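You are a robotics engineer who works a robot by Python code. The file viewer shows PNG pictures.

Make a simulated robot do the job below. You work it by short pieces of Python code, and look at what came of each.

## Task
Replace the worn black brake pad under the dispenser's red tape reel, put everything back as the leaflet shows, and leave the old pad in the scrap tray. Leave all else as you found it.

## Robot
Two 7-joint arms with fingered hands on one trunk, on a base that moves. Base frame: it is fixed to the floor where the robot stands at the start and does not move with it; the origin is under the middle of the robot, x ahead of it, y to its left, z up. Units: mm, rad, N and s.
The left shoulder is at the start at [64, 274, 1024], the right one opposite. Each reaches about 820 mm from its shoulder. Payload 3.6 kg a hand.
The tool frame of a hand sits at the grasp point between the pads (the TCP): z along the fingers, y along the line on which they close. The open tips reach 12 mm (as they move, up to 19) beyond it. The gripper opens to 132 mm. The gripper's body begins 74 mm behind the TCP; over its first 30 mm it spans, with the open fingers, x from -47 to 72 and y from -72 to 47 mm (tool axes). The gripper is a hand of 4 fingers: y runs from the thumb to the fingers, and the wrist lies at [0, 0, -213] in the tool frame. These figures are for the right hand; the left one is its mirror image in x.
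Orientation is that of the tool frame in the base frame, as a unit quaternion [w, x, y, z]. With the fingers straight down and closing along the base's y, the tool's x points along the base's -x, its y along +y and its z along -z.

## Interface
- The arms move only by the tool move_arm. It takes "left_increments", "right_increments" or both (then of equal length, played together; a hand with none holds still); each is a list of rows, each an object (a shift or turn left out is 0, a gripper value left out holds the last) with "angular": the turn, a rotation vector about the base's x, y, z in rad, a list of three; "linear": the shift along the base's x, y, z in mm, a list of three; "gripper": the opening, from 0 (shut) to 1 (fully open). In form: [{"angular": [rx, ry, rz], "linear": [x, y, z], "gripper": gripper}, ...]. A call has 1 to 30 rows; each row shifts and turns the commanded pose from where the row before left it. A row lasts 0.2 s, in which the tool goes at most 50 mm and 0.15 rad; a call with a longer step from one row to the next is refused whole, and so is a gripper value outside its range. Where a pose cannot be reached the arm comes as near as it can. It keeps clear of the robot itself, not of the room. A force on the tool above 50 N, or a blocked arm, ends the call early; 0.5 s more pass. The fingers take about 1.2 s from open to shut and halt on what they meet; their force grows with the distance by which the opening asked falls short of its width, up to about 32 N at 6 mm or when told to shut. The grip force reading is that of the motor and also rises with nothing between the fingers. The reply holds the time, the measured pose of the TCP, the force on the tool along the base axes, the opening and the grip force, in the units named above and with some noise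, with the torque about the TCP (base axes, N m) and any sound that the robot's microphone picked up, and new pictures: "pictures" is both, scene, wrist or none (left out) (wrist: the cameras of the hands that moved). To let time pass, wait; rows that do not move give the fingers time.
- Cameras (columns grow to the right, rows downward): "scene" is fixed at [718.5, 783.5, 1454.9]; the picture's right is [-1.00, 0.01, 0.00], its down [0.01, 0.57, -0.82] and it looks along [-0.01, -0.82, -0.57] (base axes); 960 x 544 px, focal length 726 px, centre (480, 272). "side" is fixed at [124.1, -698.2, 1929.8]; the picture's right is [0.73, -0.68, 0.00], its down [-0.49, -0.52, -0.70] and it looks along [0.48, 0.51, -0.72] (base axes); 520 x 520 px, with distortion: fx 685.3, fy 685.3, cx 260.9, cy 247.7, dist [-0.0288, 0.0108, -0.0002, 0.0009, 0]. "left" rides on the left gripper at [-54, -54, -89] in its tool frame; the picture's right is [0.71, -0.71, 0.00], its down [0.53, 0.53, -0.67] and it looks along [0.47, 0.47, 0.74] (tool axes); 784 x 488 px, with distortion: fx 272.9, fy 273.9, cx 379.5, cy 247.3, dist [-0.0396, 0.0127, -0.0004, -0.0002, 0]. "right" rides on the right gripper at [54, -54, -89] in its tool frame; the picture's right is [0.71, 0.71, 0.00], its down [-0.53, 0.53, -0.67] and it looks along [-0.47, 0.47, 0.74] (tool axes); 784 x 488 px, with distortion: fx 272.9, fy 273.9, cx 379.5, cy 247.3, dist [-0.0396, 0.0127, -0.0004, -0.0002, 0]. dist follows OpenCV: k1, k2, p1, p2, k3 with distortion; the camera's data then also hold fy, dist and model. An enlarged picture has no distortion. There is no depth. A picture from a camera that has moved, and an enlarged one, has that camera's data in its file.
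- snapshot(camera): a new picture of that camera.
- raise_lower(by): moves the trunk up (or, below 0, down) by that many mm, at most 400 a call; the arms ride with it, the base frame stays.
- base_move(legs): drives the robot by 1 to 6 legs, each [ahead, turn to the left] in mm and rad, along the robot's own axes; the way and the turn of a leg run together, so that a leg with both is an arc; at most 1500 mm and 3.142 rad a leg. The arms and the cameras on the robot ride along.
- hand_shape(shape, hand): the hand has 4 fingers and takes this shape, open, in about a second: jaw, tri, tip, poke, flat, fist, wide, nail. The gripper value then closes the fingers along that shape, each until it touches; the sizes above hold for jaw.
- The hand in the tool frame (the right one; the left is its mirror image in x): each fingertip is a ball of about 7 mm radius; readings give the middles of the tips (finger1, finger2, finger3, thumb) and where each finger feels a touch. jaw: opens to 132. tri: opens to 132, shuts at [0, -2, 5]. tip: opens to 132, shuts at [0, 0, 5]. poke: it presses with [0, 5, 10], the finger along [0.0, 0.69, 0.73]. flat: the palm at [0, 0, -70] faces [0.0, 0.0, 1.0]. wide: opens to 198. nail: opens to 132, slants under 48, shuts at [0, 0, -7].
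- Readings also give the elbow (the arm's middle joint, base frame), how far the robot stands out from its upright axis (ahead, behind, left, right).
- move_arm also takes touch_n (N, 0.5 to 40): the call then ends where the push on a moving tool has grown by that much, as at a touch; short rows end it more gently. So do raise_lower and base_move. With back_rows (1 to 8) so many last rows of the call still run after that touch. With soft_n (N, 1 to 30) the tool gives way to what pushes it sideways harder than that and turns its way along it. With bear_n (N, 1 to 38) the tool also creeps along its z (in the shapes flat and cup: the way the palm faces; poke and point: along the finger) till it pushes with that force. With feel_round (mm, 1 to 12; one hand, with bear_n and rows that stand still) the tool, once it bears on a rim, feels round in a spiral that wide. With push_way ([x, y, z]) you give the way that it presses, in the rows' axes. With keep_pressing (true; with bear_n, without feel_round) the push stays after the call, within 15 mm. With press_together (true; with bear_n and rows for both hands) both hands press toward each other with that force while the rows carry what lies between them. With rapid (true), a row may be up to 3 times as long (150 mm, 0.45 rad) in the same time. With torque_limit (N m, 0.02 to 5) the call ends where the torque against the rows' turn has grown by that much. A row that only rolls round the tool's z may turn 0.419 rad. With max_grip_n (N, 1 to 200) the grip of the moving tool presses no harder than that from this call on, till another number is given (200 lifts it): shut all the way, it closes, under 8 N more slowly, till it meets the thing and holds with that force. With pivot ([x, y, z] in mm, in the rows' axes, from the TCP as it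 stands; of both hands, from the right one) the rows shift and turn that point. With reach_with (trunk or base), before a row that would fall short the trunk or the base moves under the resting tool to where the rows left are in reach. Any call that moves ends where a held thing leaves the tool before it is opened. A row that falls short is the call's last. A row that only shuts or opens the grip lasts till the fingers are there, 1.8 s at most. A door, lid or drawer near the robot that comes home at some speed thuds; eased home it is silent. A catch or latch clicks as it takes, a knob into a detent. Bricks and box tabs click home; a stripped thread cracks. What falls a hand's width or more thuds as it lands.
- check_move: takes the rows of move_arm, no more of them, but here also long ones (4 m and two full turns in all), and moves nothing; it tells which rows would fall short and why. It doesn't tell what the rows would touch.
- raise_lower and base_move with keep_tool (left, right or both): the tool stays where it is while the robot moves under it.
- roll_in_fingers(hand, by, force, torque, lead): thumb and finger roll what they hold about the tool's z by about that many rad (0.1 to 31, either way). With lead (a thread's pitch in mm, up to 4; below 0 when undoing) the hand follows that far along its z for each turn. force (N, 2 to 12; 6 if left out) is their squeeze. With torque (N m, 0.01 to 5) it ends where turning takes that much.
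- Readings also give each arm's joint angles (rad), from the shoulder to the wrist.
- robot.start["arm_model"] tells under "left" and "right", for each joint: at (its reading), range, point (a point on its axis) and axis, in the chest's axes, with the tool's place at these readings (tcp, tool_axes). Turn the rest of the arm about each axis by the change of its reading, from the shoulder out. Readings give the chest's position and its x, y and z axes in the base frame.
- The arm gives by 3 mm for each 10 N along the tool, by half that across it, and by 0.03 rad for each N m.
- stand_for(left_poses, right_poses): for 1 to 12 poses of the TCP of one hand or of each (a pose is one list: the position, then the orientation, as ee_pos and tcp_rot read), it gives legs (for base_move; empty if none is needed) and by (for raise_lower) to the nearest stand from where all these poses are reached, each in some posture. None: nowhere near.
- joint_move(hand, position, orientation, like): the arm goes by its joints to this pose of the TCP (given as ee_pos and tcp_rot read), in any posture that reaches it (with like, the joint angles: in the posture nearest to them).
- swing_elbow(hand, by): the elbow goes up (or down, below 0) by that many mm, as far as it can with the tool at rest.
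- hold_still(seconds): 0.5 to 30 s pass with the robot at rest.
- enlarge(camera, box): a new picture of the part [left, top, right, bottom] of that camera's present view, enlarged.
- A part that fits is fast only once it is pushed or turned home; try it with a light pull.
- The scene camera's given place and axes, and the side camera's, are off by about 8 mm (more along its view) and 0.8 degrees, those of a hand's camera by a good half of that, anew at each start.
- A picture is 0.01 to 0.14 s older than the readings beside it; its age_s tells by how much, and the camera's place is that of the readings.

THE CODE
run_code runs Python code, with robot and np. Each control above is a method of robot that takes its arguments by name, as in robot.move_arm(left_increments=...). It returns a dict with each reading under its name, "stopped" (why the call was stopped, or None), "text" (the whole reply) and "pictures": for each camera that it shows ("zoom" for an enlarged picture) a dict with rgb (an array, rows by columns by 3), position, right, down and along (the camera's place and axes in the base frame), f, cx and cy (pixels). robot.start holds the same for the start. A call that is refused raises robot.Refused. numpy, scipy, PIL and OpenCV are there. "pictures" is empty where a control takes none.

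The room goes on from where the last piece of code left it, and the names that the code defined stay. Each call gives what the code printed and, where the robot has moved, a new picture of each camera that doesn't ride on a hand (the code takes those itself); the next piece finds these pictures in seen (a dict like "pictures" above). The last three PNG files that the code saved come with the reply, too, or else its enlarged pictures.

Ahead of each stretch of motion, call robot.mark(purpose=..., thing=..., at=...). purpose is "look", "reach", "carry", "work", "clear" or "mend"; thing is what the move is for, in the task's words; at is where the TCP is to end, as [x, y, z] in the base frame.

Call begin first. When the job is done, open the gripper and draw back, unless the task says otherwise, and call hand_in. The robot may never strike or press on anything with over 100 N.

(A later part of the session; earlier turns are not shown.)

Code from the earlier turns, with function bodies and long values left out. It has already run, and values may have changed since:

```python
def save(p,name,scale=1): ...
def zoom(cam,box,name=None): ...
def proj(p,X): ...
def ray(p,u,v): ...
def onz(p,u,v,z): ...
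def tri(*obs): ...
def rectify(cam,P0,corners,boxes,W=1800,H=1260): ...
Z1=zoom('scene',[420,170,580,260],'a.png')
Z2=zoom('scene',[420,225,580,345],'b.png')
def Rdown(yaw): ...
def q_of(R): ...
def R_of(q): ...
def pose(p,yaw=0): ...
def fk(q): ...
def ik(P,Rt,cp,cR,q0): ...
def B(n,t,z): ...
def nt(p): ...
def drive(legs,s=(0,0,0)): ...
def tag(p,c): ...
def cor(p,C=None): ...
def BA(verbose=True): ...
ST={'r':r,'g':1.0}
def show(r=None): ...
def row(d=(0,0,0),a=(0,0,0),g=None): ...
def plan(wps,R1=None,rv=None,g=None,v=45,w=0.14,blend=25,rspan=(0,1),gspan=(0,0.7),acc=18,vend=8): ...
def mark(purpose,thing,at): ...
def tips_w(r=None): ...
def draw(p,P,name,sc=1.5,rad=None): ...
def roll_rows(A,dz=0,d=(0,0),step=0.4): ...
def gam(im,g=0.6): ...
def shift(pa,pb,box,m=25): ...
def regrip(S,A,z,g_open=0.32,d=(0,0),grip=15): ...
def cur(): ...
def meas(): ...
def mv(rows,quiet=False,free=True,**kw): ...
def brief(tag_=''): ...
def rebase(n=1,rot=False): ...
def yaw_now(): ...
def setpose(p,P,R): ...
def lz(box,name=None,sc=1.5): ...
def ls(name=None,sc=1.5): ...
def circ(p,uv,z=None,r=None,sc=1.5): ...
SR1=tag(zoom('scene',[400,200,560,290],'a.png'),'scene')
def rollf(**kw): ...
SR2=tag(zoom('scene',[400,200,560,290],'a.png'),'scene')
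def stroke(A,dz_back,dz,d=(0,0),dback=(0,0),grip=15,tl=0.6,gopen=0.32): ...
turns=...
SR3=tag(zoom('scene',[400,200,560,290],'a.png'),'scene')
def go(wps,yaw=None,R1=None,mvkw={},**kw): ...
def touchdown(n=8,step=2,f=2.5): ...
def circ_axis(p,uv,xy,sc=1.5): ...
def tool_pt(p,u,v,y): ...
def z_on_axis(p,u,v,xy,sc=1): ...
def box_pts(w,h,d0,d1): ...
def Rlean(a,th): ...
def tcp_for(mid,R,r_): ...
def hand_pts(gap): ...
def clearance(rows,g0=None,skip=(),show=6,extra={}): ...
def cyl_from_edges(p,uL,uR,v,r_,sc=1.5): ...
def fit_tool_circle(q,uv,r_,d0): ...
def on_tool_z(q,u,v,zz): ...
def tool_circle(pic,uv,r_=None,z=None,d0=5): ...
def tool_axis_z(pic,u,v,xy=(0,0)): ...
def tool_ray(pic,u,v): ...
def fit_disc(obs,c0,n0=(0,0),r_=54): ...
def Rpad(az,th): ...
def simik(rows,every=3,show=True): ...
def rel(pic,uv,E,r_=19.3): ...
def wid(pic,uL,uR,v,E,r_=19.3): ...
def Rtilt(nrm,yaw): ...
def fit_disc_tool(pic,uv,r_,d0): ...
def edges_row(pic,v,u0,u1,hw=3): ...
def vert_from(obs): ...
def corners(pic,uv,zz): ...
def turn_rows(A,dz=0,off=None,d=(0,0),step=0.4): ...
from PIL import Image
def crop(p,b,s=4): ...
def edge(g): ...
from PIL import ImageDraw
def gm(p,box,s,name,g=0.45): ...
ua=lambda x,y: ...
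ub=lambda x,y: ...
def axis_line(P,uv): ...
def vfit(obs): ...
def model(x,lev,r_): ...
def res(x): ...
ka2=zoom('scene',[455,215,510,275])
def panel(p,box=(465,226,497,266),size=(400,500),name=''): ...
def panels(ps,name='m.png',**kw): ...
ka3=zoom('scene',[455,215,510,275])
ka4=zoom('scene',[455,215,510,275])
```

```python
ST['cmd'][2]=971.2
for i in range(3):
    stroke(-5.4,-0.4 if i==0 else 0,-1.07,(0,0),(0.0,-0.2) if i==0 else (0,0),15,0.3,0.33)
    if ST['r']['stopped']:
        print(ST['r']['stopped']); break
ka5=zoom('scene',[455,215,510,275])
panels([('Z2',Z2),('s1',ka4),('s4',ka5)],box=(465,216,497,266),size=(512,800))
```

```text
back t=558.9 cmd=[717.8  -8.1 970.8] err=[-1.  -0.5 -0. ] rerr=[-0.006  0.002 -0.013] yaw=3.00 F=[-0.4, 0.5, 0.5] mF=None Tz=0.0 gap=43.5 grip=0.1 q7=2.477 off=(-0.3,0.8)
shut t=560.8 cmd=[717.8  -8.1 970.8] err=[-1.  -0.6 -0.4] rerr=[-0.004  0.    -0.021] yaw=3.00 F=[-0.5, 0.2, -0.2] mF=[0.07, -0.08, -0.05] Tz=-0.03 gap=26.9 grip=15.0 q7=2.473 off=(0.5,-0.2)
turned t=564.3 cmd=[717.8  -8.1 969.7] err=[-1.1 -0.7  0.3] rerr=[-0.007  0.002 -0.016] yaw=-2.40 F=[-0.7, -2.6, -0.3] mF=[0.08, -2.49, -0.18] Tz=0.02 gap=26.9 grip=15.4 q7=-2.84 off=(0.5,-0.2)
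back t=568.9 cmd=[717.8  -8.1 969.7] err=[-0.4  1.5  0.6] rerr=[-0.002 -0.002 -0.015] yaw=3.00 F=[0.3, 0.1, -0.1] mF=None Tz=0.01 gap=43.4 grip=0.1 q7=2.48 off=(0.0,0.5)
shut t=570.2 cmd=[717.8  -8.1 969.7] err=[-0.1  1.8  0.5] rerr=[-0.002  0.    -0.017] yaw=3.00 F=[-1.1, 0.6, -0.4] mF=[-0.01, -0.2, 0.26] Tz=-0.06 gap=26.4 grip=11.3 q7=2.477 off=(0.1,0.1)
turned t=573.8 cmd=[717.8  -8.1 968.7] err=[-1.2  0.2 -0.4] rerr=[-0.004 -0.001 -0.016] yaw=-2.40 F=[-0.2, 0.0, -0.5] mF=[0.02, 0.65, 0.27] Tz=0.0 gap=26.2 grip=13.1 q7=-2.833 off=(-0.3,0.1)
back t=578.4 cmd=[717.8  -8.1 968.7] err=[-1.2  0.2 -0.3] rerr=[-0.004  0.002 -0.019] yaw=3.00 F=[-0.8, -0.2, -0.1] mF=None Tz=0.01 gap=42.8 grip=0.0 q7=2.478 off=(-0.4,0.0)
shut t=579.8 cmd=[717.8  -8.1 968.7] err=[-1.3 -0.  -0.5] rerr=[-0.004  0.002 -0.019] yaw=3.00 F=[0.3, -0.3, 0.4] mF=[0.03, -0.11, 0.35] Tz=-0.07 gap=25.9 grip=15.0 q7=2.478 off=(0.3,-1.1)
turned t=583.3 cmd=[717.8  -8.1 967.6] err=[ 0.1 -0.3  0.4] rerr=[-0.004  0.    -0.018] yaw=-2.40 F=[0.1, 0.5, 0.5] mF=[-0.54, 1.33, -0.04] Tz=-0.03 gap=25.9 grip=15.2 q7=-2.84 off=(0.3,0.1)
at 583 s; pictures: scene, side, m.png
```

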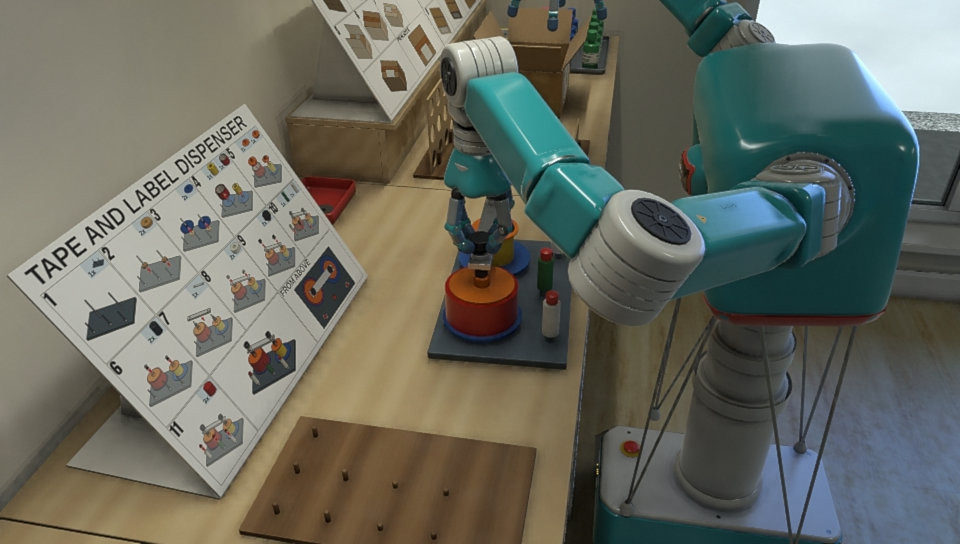

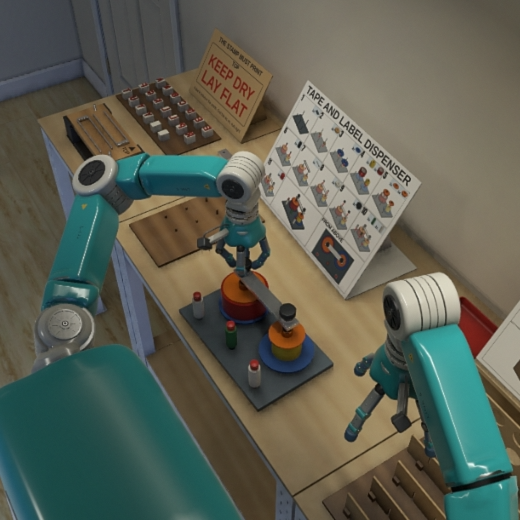

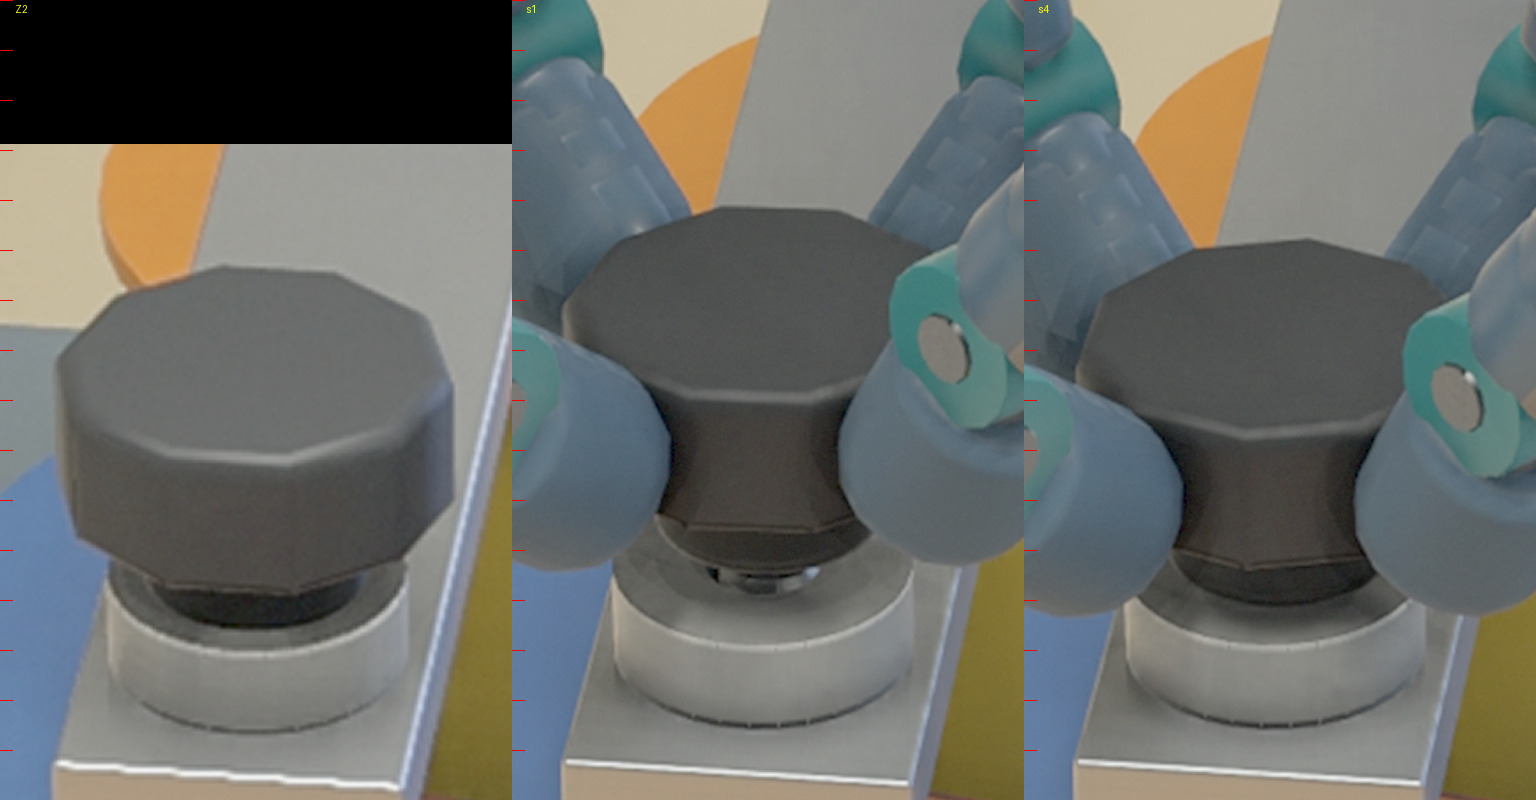

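```python
mv([row(g=0.33)]+roll_rows(5.4),quiet=True)
mv([row(g=0),row(),row()],quiet=True,max_grip_n=15); brief('shut')
angs=[0.25,0.4,0.4,0.4,0.4,0.3,0.2]+[0.14]*21
rows=[row((0,0,-a*0.199),(0,0,-a)) for a in angs]
mv(rows,quiet=True,torque_limit=0.3)
brief('final'); print(sum(angs), ST['r']['stopped'])
ka6=zoom('scene',[455,215,510,275])
panels([('Z2',Z2),('s4',ka5),('s5',ka6)],box=(465,216,497,266),size=(512,800))
```

```text
shut t=589.4 cmd=[717.8  -8.1 967.6] err=[ 0.3 -1.5 -0.8] rerr=[-0.004  0.    -0.017] yaw=3.00 F=[-0.7, -0.1, 0.4] mF=[-0.15, -0.21, 0.16] Tz=0.02 gap=25.1 grip=11.2 q7=2.48 off=(0.3,-0.4)
STOPPED: stopped in row 16 (left hand): the torque grew by the amount asked; the commanded pose is now the measured one | off [ 0.4  0.4 -1.3] [ 0.006 -0.002  1.77 ]
final t=593.4 cmd=[717.8  -8.1 966.5] err=[ 0.4  0.4 -1.3] rerr=[ 0.006 -0.002  1.77 ] yaw=-2.29 F=[-0.4, 1.1, 0.0] mF=None Tz=0.3 gap=25.1 grip=15.6 q7=-0.969 off=(-0.4,-0.2)
5.29 stopped in row 16 (left hand): the torque grew by the amount asked; the commanded pose is now the measured one
at 593 s; pictures: scene, side, m.png
```

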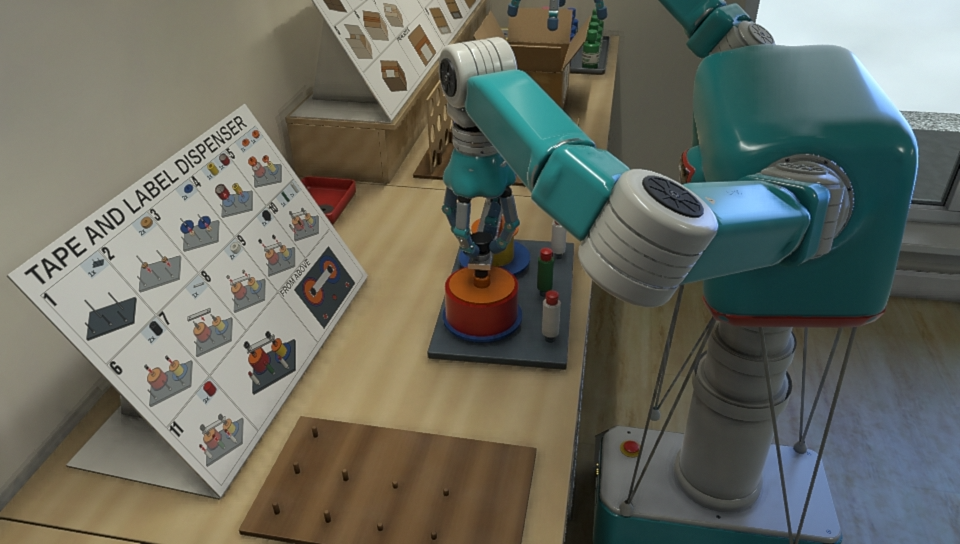

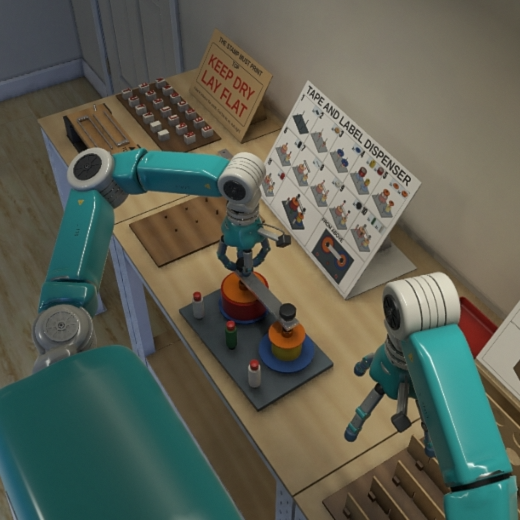

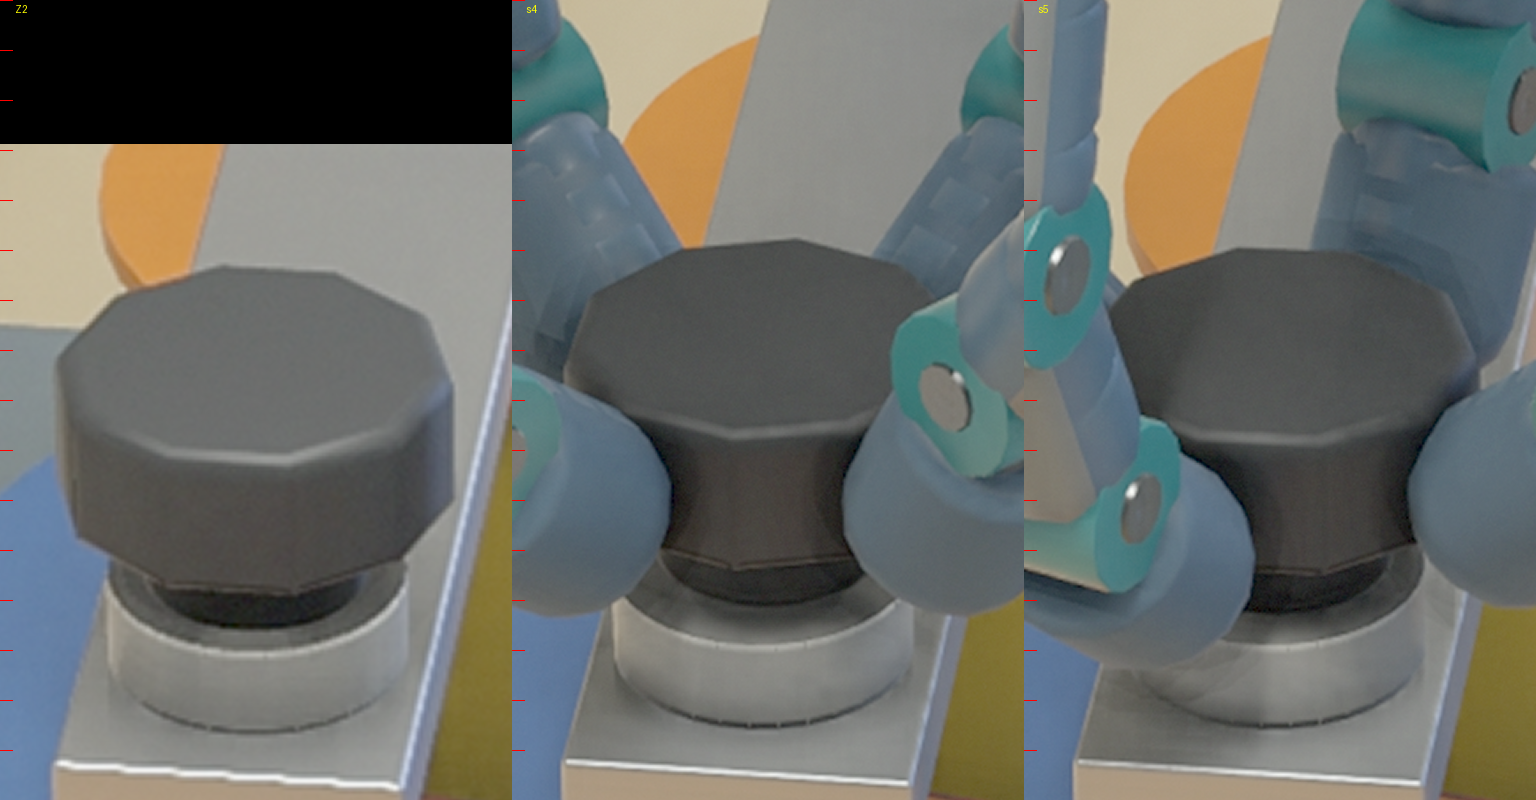

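```python
ST['yaw']=-2.29+1.77; ST['R']=Rdown(ST['yaw'])
panels([('Z2',Z2),('SR1',SR1),('SR2',SR2),('SR3',SR3),('now',ka6)],box=(465,216,497,266),size=(320,500))
for n in ['C1','C2','C3','C4','C5','C6','F1','F2','F3','F4','F5','F6','F7','KR_hover']:
    p=globals()[n]; print(n, np.round(p.get('tcp',[0,0,0]),1), np.round(p['position'],1))
print(ST['r']['text'][-700:])
```

```text
C1 [0 0 0] [ 621.7 -156.8 1052.8]
C2 [0 0 0] [ 633.4 -192.1 1053.3]
C3 [0 0 0] [ 665.7  -81.3 1054.7]
C4 [0 0 0] [ 664.5  -83.3 1057. ]
C5 [0 0 0] [ 664.5  -83.8 1058.5]
C6 [0 0 0] [ 663.9  -83.8 1059.3]
F1 [718.7  -8.  985. ] [ 642.4   -4.7 1074. ]
F2 [719.5  -8.1 956. ] [ 643.2   -4.7 1045. ]
F3 [719.5  -8.1 956.1] [ 644.3  -21.4 1045.1]
F4 [719.5  -8.1 956.2] [ 659.9  -55.8 1045.2]
F5 [717.9  -8.  957.2] [ 674.9   55.1 1046.2]
F6 [717.9  -8.  957.2] [ 674.9   55.1 1046.2]
F7 [718.2  -7.7 965.4] [ 675.    55.1 1054.5]
KR_hover [717.2  -8.8 980.3] [ 674.    54.  1069.4]
nger_gap: 131.6
right_grip_force: 0.1
right_shape: jaw
right_fingertips: [[72.0, 0.6, 4.8], [-0.1, 72.6, 5.0], [-72.2, -0.5, 4.5], [-0.2, -72.9, 4.8]]
right_joint angles: [2.182, 1.011, -1.145, 1.599, -0.93, 1.981, 2.834]
right_elbow: [446.7, -678.0, 1208.2]
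left joints allow a turn about the tool's z of: [2.094, -4.014]
trunk travel left (down, up): [-279.0, 396.0]
robot x, y, heading: [238.9, -230.3, -0.177]
stands out: [488.0, 260.0, 582.0, 470.0]
chest position: [261.5, -234.8, 1002.2]
chest axes: [[0.9779, -0.1763, -0.1125], [0.1774, 0.9841, -0.0001], [0.1108, -0.0198, 0.9936]]
stopped in row 16 (left hand): the torque grew by the amount asked; the commanded pose is now the measured one
at 593 s; pictures: m.png
```

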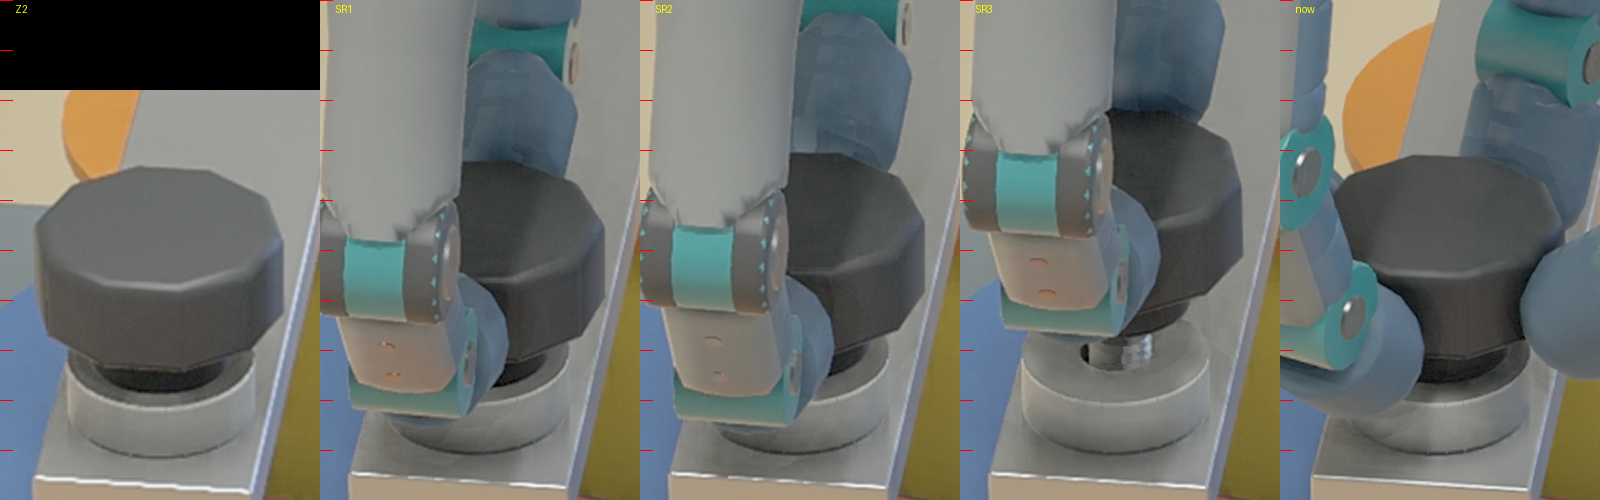

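```python
W=Image.new('RGB',(1500,1000))
for i,n in enumerate(['C1','C3','C4','C5','C6','F7']):
    p=globals()[n]; im=Image.fromarray((255*(p['rgb']/255.)**0.55).astype(np.uint8)).crop((150,0,650,488)); ImageDraw.Draw(im).text((3,3),n+' f=%.0f cy=%.0f'%(p['f'],p['cy']),fill=(255,255,0)); W.paste(im,((i%3)*500,(i//3)*500))
W.save('m.png')
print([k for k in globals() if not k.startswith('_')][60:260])
```

```text
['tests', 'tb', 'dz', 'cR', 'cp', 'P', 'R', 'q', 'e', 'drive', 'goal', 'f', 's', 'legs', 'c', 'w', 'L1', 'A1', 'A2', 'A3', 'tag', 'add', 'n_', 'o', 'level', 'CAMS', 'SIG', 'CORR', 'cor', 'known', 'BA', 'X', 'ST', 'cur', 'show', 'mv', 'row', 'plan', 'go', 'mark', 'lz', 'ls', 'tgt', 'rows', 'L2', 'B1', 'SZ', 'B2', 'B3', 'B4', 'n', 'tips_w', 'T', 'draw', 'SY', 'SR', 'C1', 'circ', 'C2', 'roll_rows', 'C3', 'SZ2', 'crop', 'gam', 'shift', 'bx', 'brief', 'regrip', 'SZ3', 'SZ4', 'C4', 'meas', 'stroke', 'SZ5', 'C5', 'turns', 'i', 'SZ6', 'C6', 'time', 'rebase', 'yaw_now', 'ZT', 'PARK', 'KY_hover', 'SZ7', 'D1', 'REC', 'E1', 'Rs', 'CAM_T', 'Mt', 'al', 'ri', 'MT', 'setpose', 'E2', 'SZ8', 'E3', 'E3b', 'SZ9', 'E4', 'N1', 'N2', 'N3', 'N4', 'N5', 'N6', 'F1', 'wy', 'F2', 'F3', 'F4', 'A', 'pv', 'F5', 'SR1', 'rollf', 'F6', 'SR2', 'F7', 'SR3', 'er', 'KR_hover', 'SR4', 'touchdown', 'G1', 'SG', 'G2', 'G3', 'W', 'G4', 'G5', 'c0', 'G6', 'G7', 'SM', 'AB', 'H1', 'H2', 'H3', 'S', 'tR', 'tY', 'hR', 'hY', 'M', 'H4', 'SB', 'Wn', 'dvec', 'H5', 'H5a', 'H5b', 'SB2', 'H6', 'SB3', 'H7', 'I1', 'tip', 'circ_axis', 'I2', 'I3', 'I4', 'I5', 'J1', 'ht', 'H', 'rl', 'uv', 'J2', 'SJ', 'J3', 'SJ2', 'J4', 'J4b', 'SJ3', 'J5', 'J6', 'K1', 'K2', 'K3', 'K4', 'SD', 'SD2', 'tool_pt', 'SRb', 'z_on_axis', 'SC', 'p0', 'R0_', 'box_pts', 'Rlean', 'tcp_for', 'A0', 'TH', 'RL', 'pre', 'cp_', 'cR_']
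at 593 s; pictures: m.png
```

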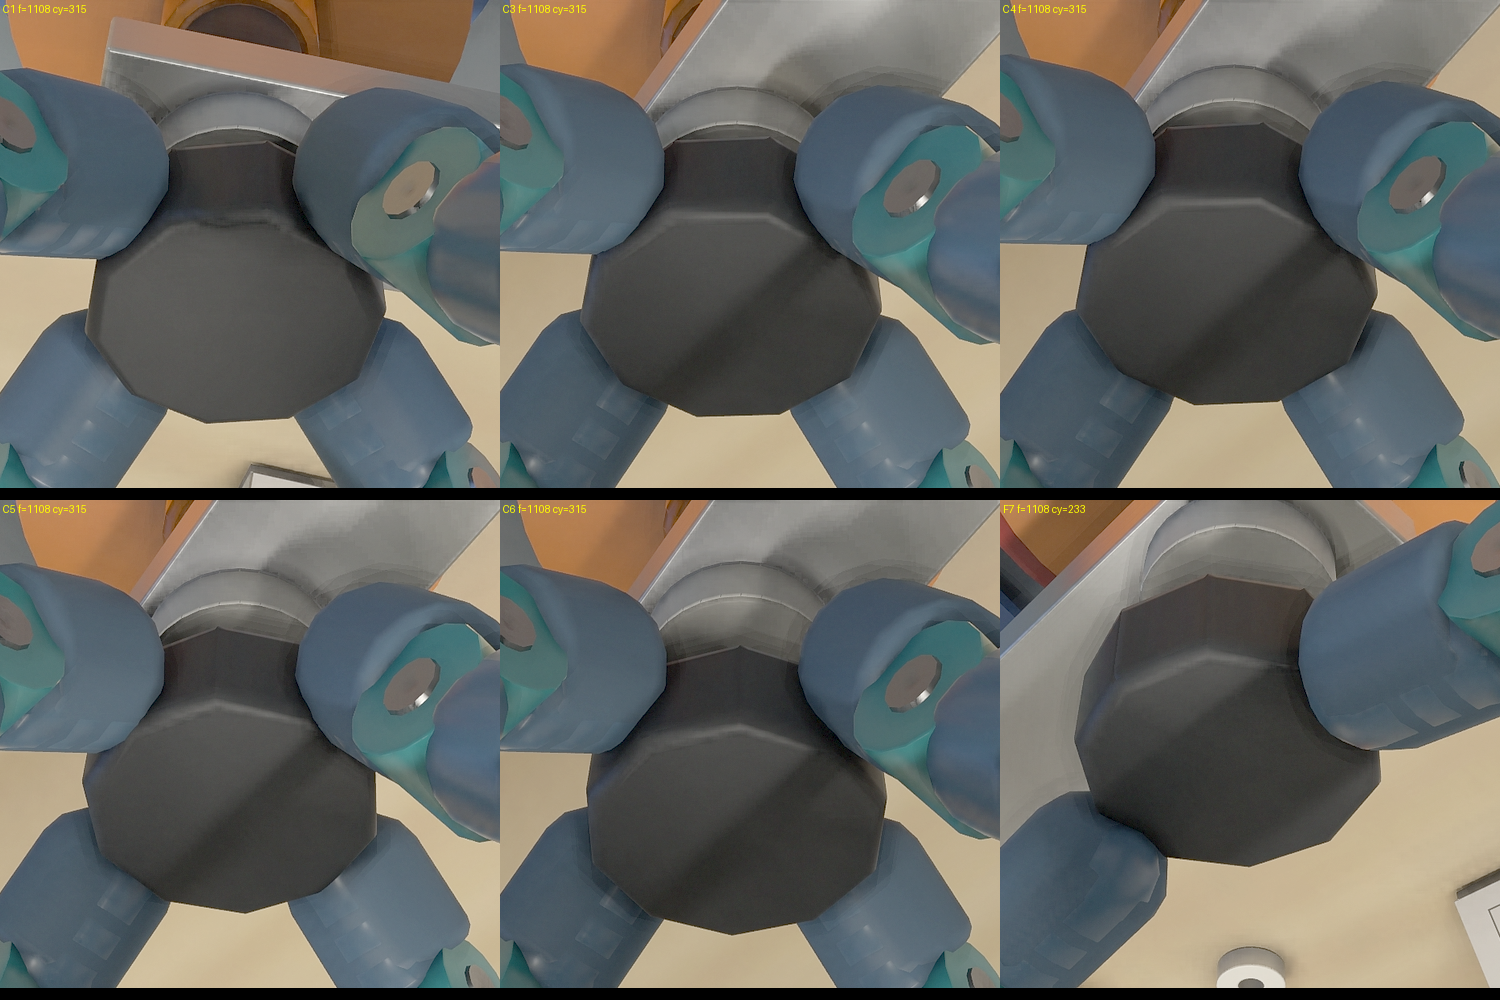

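```python
print('turns var',turns)
ST['cmd']=meas()[0].copy()
kq0=lz([320,150,440,290])
mv([row((0,0,0),(0,0,-0.03)) for _ in range(12)],quiet=True,torque_limit=0.15)
brief('nudge'); print(ST['r']['stopped'])
print([l for l in ST['r']['text'].split('\n') if not l.startswith(('left','right'))])
ka7=zoom('scene',[455,215,510,275])
panels([('Z2',Z2),('s5',ka6),('nudge',ka7)],box=(465,216,497,266),size=(512,800))
```

```text
turns var 6.117183463481175
STOPPED: stopped in row 3 (left hand): the torque grew by the amount asked; the commanded pose is now the measured one | off [ 0.   0.  -0.1] [0.008 0.003 0.335]
nudge t=594.4 cmd=[718.2  -7.7 965.2] err=[ 0.   0.  -0.1] rerr=[0.008 0.003 0.335] yaw=-0.88 F=[0.8, 0.0, 2.1] mF=None Tz=0.39 gap=25.2 grip=15.1 q7=-0.995 off=(-0.4,-0.2)
stopped in row 3 (left hand): the torque grew by the amount asked; the commanded pose is now the measured one
['clock: 594.4', 'trunk travel left (down, up): [-279.0, 396.0]', 'robot x, y, heading: [238.9, -230.3, -0.177]', 'stands out: [487.0, 260.0, 582.0, 471.0]', 'chest position: [261.3, -234.8, 1002.2]', 'chest axes: [[0.9779, -0.1763, -0.1123], [0.1774, 0.9841, 0.0], [0.1106, -0.0199, 0.9937]]', 'stopped in row 3 (left hand): the torque grew by the amount asked; the commanded pose is now the measured one']
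at 594 s; pictures: scene, side, m.png
```

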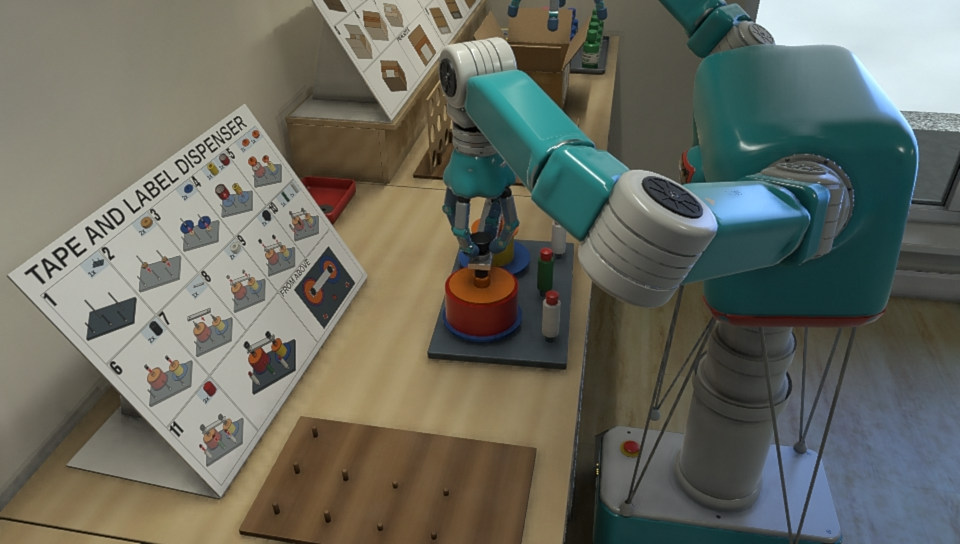

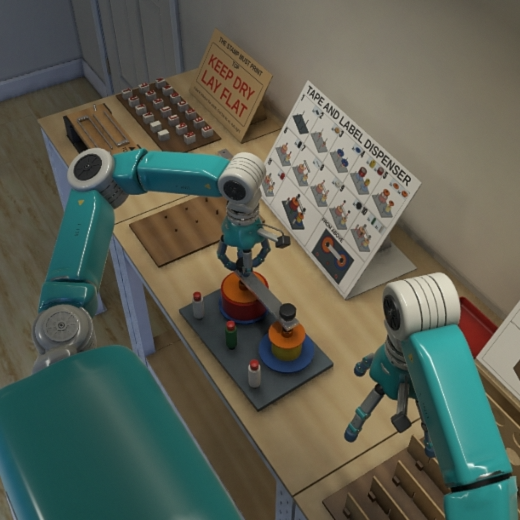

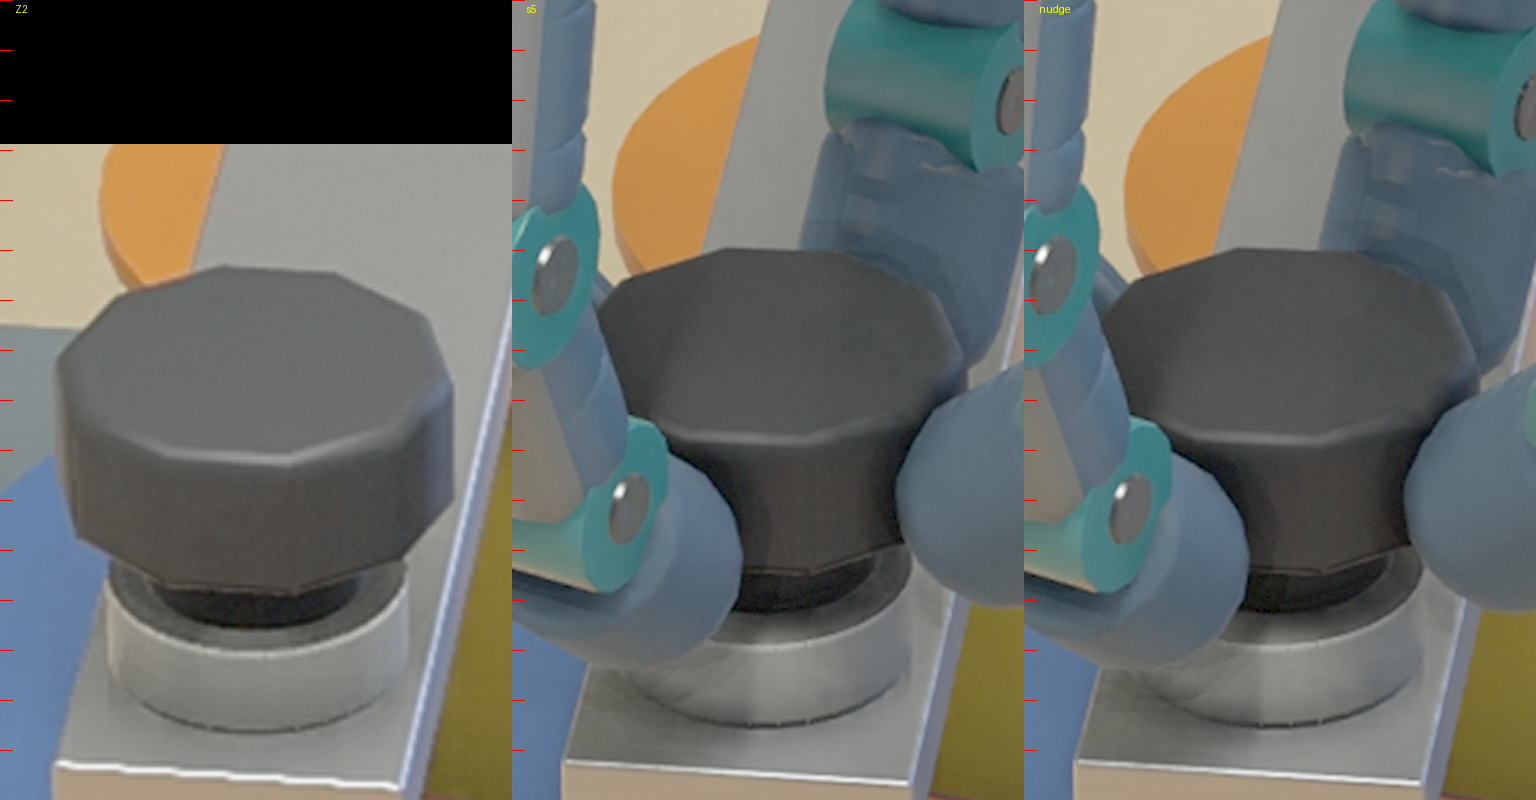

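```python
ST['yaw']=-0.88+0.335; ST['R']=Rdown(ST['yaw'])
p=robot.snapshot(camera='right')['pictures']['right']
for X in [(698,-150,952),(719,-8,952)]:
    d=np.array(X,float)-np.array(p['position'])
    print(np.dot(d,p['right'])/np.dot(d,p['along'])*p['f']+p['cx'], np.dot(d,p['down'])/np.dot(d,p['along'])*p['f']+p['cy'])
ra=zoom('right',[482,278,522,318])
im=Image.fromarray((255*(ra['rgb']/255.)**0.5).astype(np.uint8)).rotate(150,Image.BICUBIC); im=im.resize((im.width*3//2,im.height*3//2),Image.LANCZOS); im.save('a.png')
ya=zoom('scene',[470,160,520,220])
panels([('Z1',Z1),('now',ya)],name='y.png',box=(480,176,510,210),size=(720,816))
```

```text
503.7450524517707 299.5173489704814
545.3420058781506 333.242738799514
at 594 s; pictures: a.png, y.png
```

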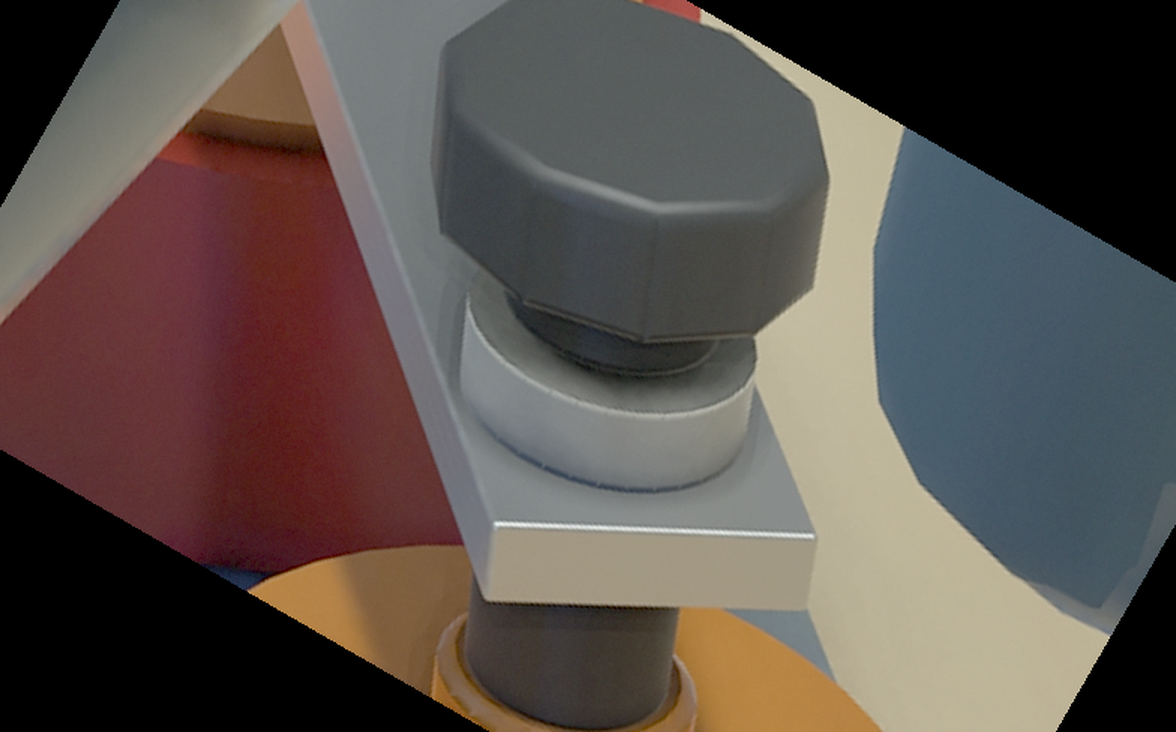

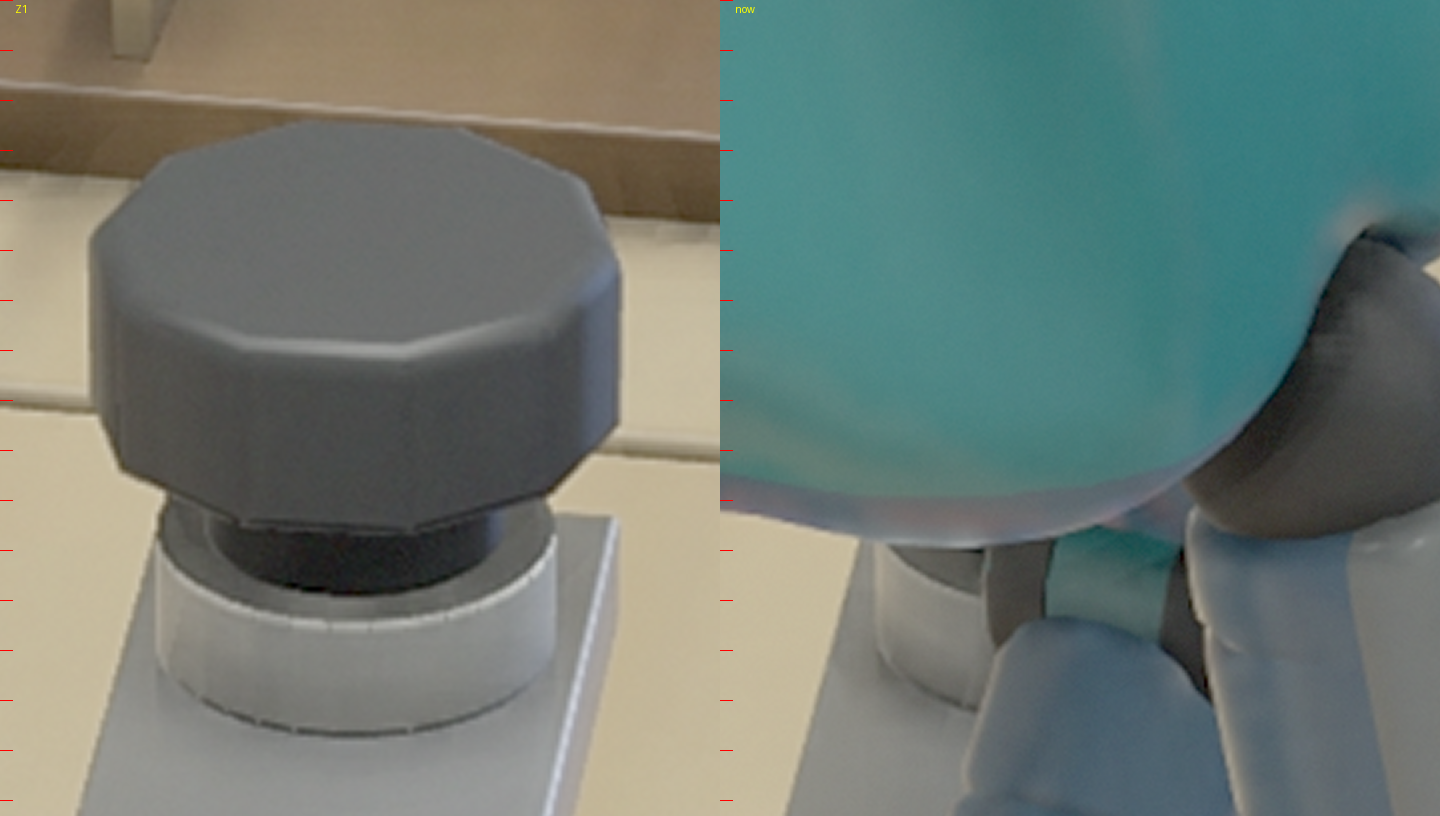

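```python
ST['cmd']=meas()[0].copy()
mark('clear','dispenser',(640,130,1110))
mv([row(g=0.36)],quiet=True)
c0=ST['cmd'].copy()
go([(c0[0],c0[1],1015),(640,130,1110)],yaw=ST['yaw'],g=1.0,gspan=(0.2,0.9))
brief('clear')
f1=zoom('scene',[420,170,580,260]); f2=zoom('scene',[420,225,580,345])
fs=zoom('side',[170,240,345,415],'b.png')
ft=zoom('scene',[285,165,375,230],'a.png')
```

```text
t=597.8 cmd=[ 640.  130. 1110.] err=[-0.4 -1.1  1.1] rerr=[ 0.005  0.005 -0.012] yaw=-0.54 F=[0.2, -0.9, -0.2] mF=None Tz=-0.03 gap=131.4 grip=0.0 q7=-1.382 off=(-0.5,0.4)
clear t=597.8 cmd=[ 640.  130. 1110.] err=[-0.4 -1.1  1.1] rerr=[ 0.005  0.005 -0.012] yaw=-0.54 F=[0.2, -0.9, -0.2] mF=None Tz=-0.03 gap=131.4 grip=0.0 q7=-1.382 off=(-0.5,0.4)
at 598 s; pictures: scene, side, b.png, a.png
```

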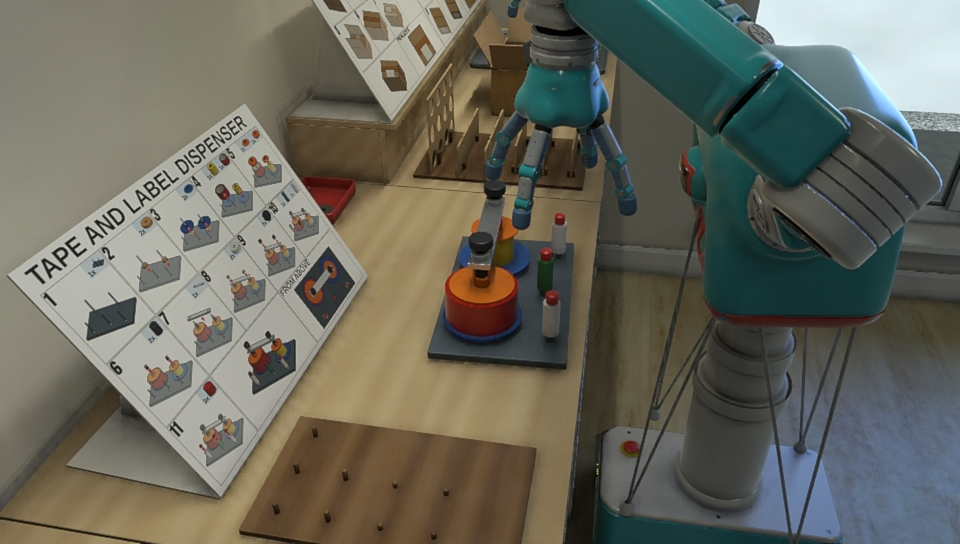

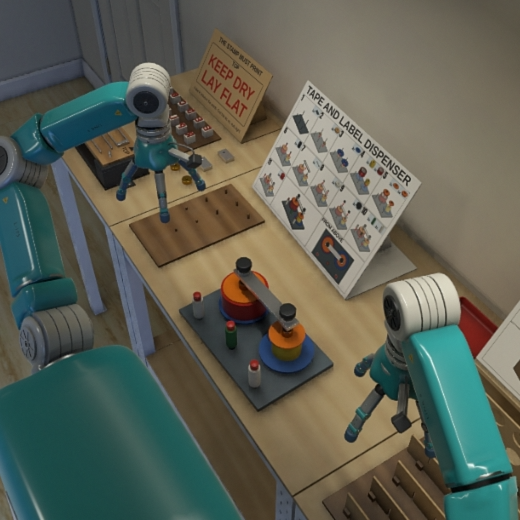

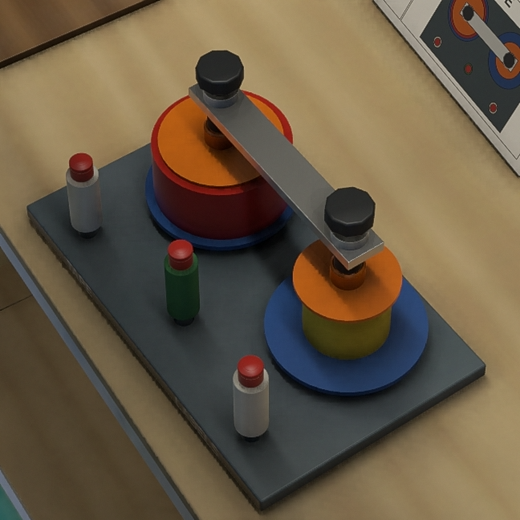

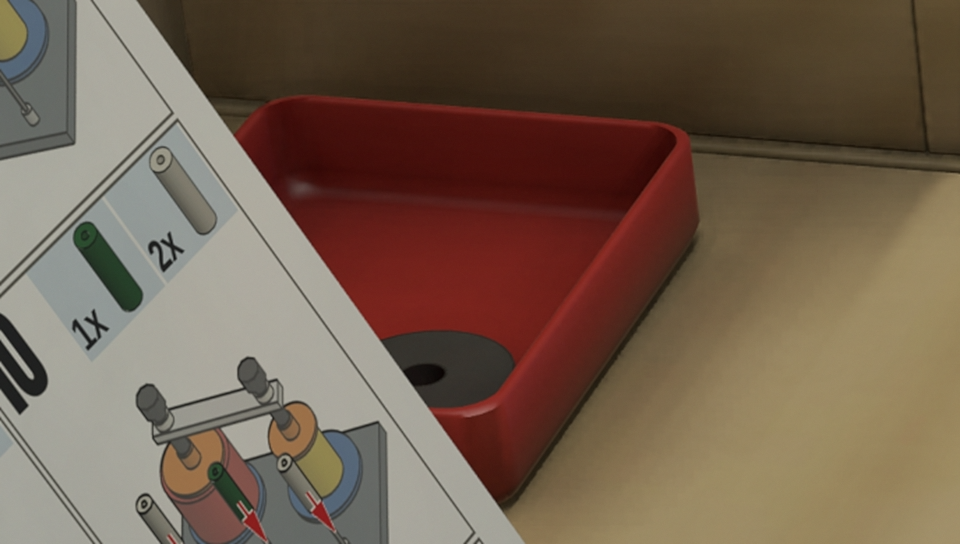

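```python
s0=robot.start['pictures']['scene']['rgb']; s1=robot.snapshot(camera='scene')['pictures']['scene']['rgb']
W=Image.new('RGB',(1280,1088//2+420))
W.paste(Image.fromarray(s0).crop((0,0,640,544)),(0,0)); W.paste(Image.fromarray(s1).crop((0,0,640,544)),(640,0))
W.paste(Image.fromarray(Z2['rgb']).crop((160,20,800,440)),(0,544)); W.paste(Image.fromarray(f2['rgb']).crop((160,20,800,440)),(640,544))
W.save('cmp.png')
panels([('startR',Z2),('nowR',f2)],name='m.png',box=(465,226,497,268),size=(640,840))
lf=zoom('scene',[195,195,325,325],'l.png')
```

```text
at 598 s; pictures: cmp.png, m.png, l.png
```

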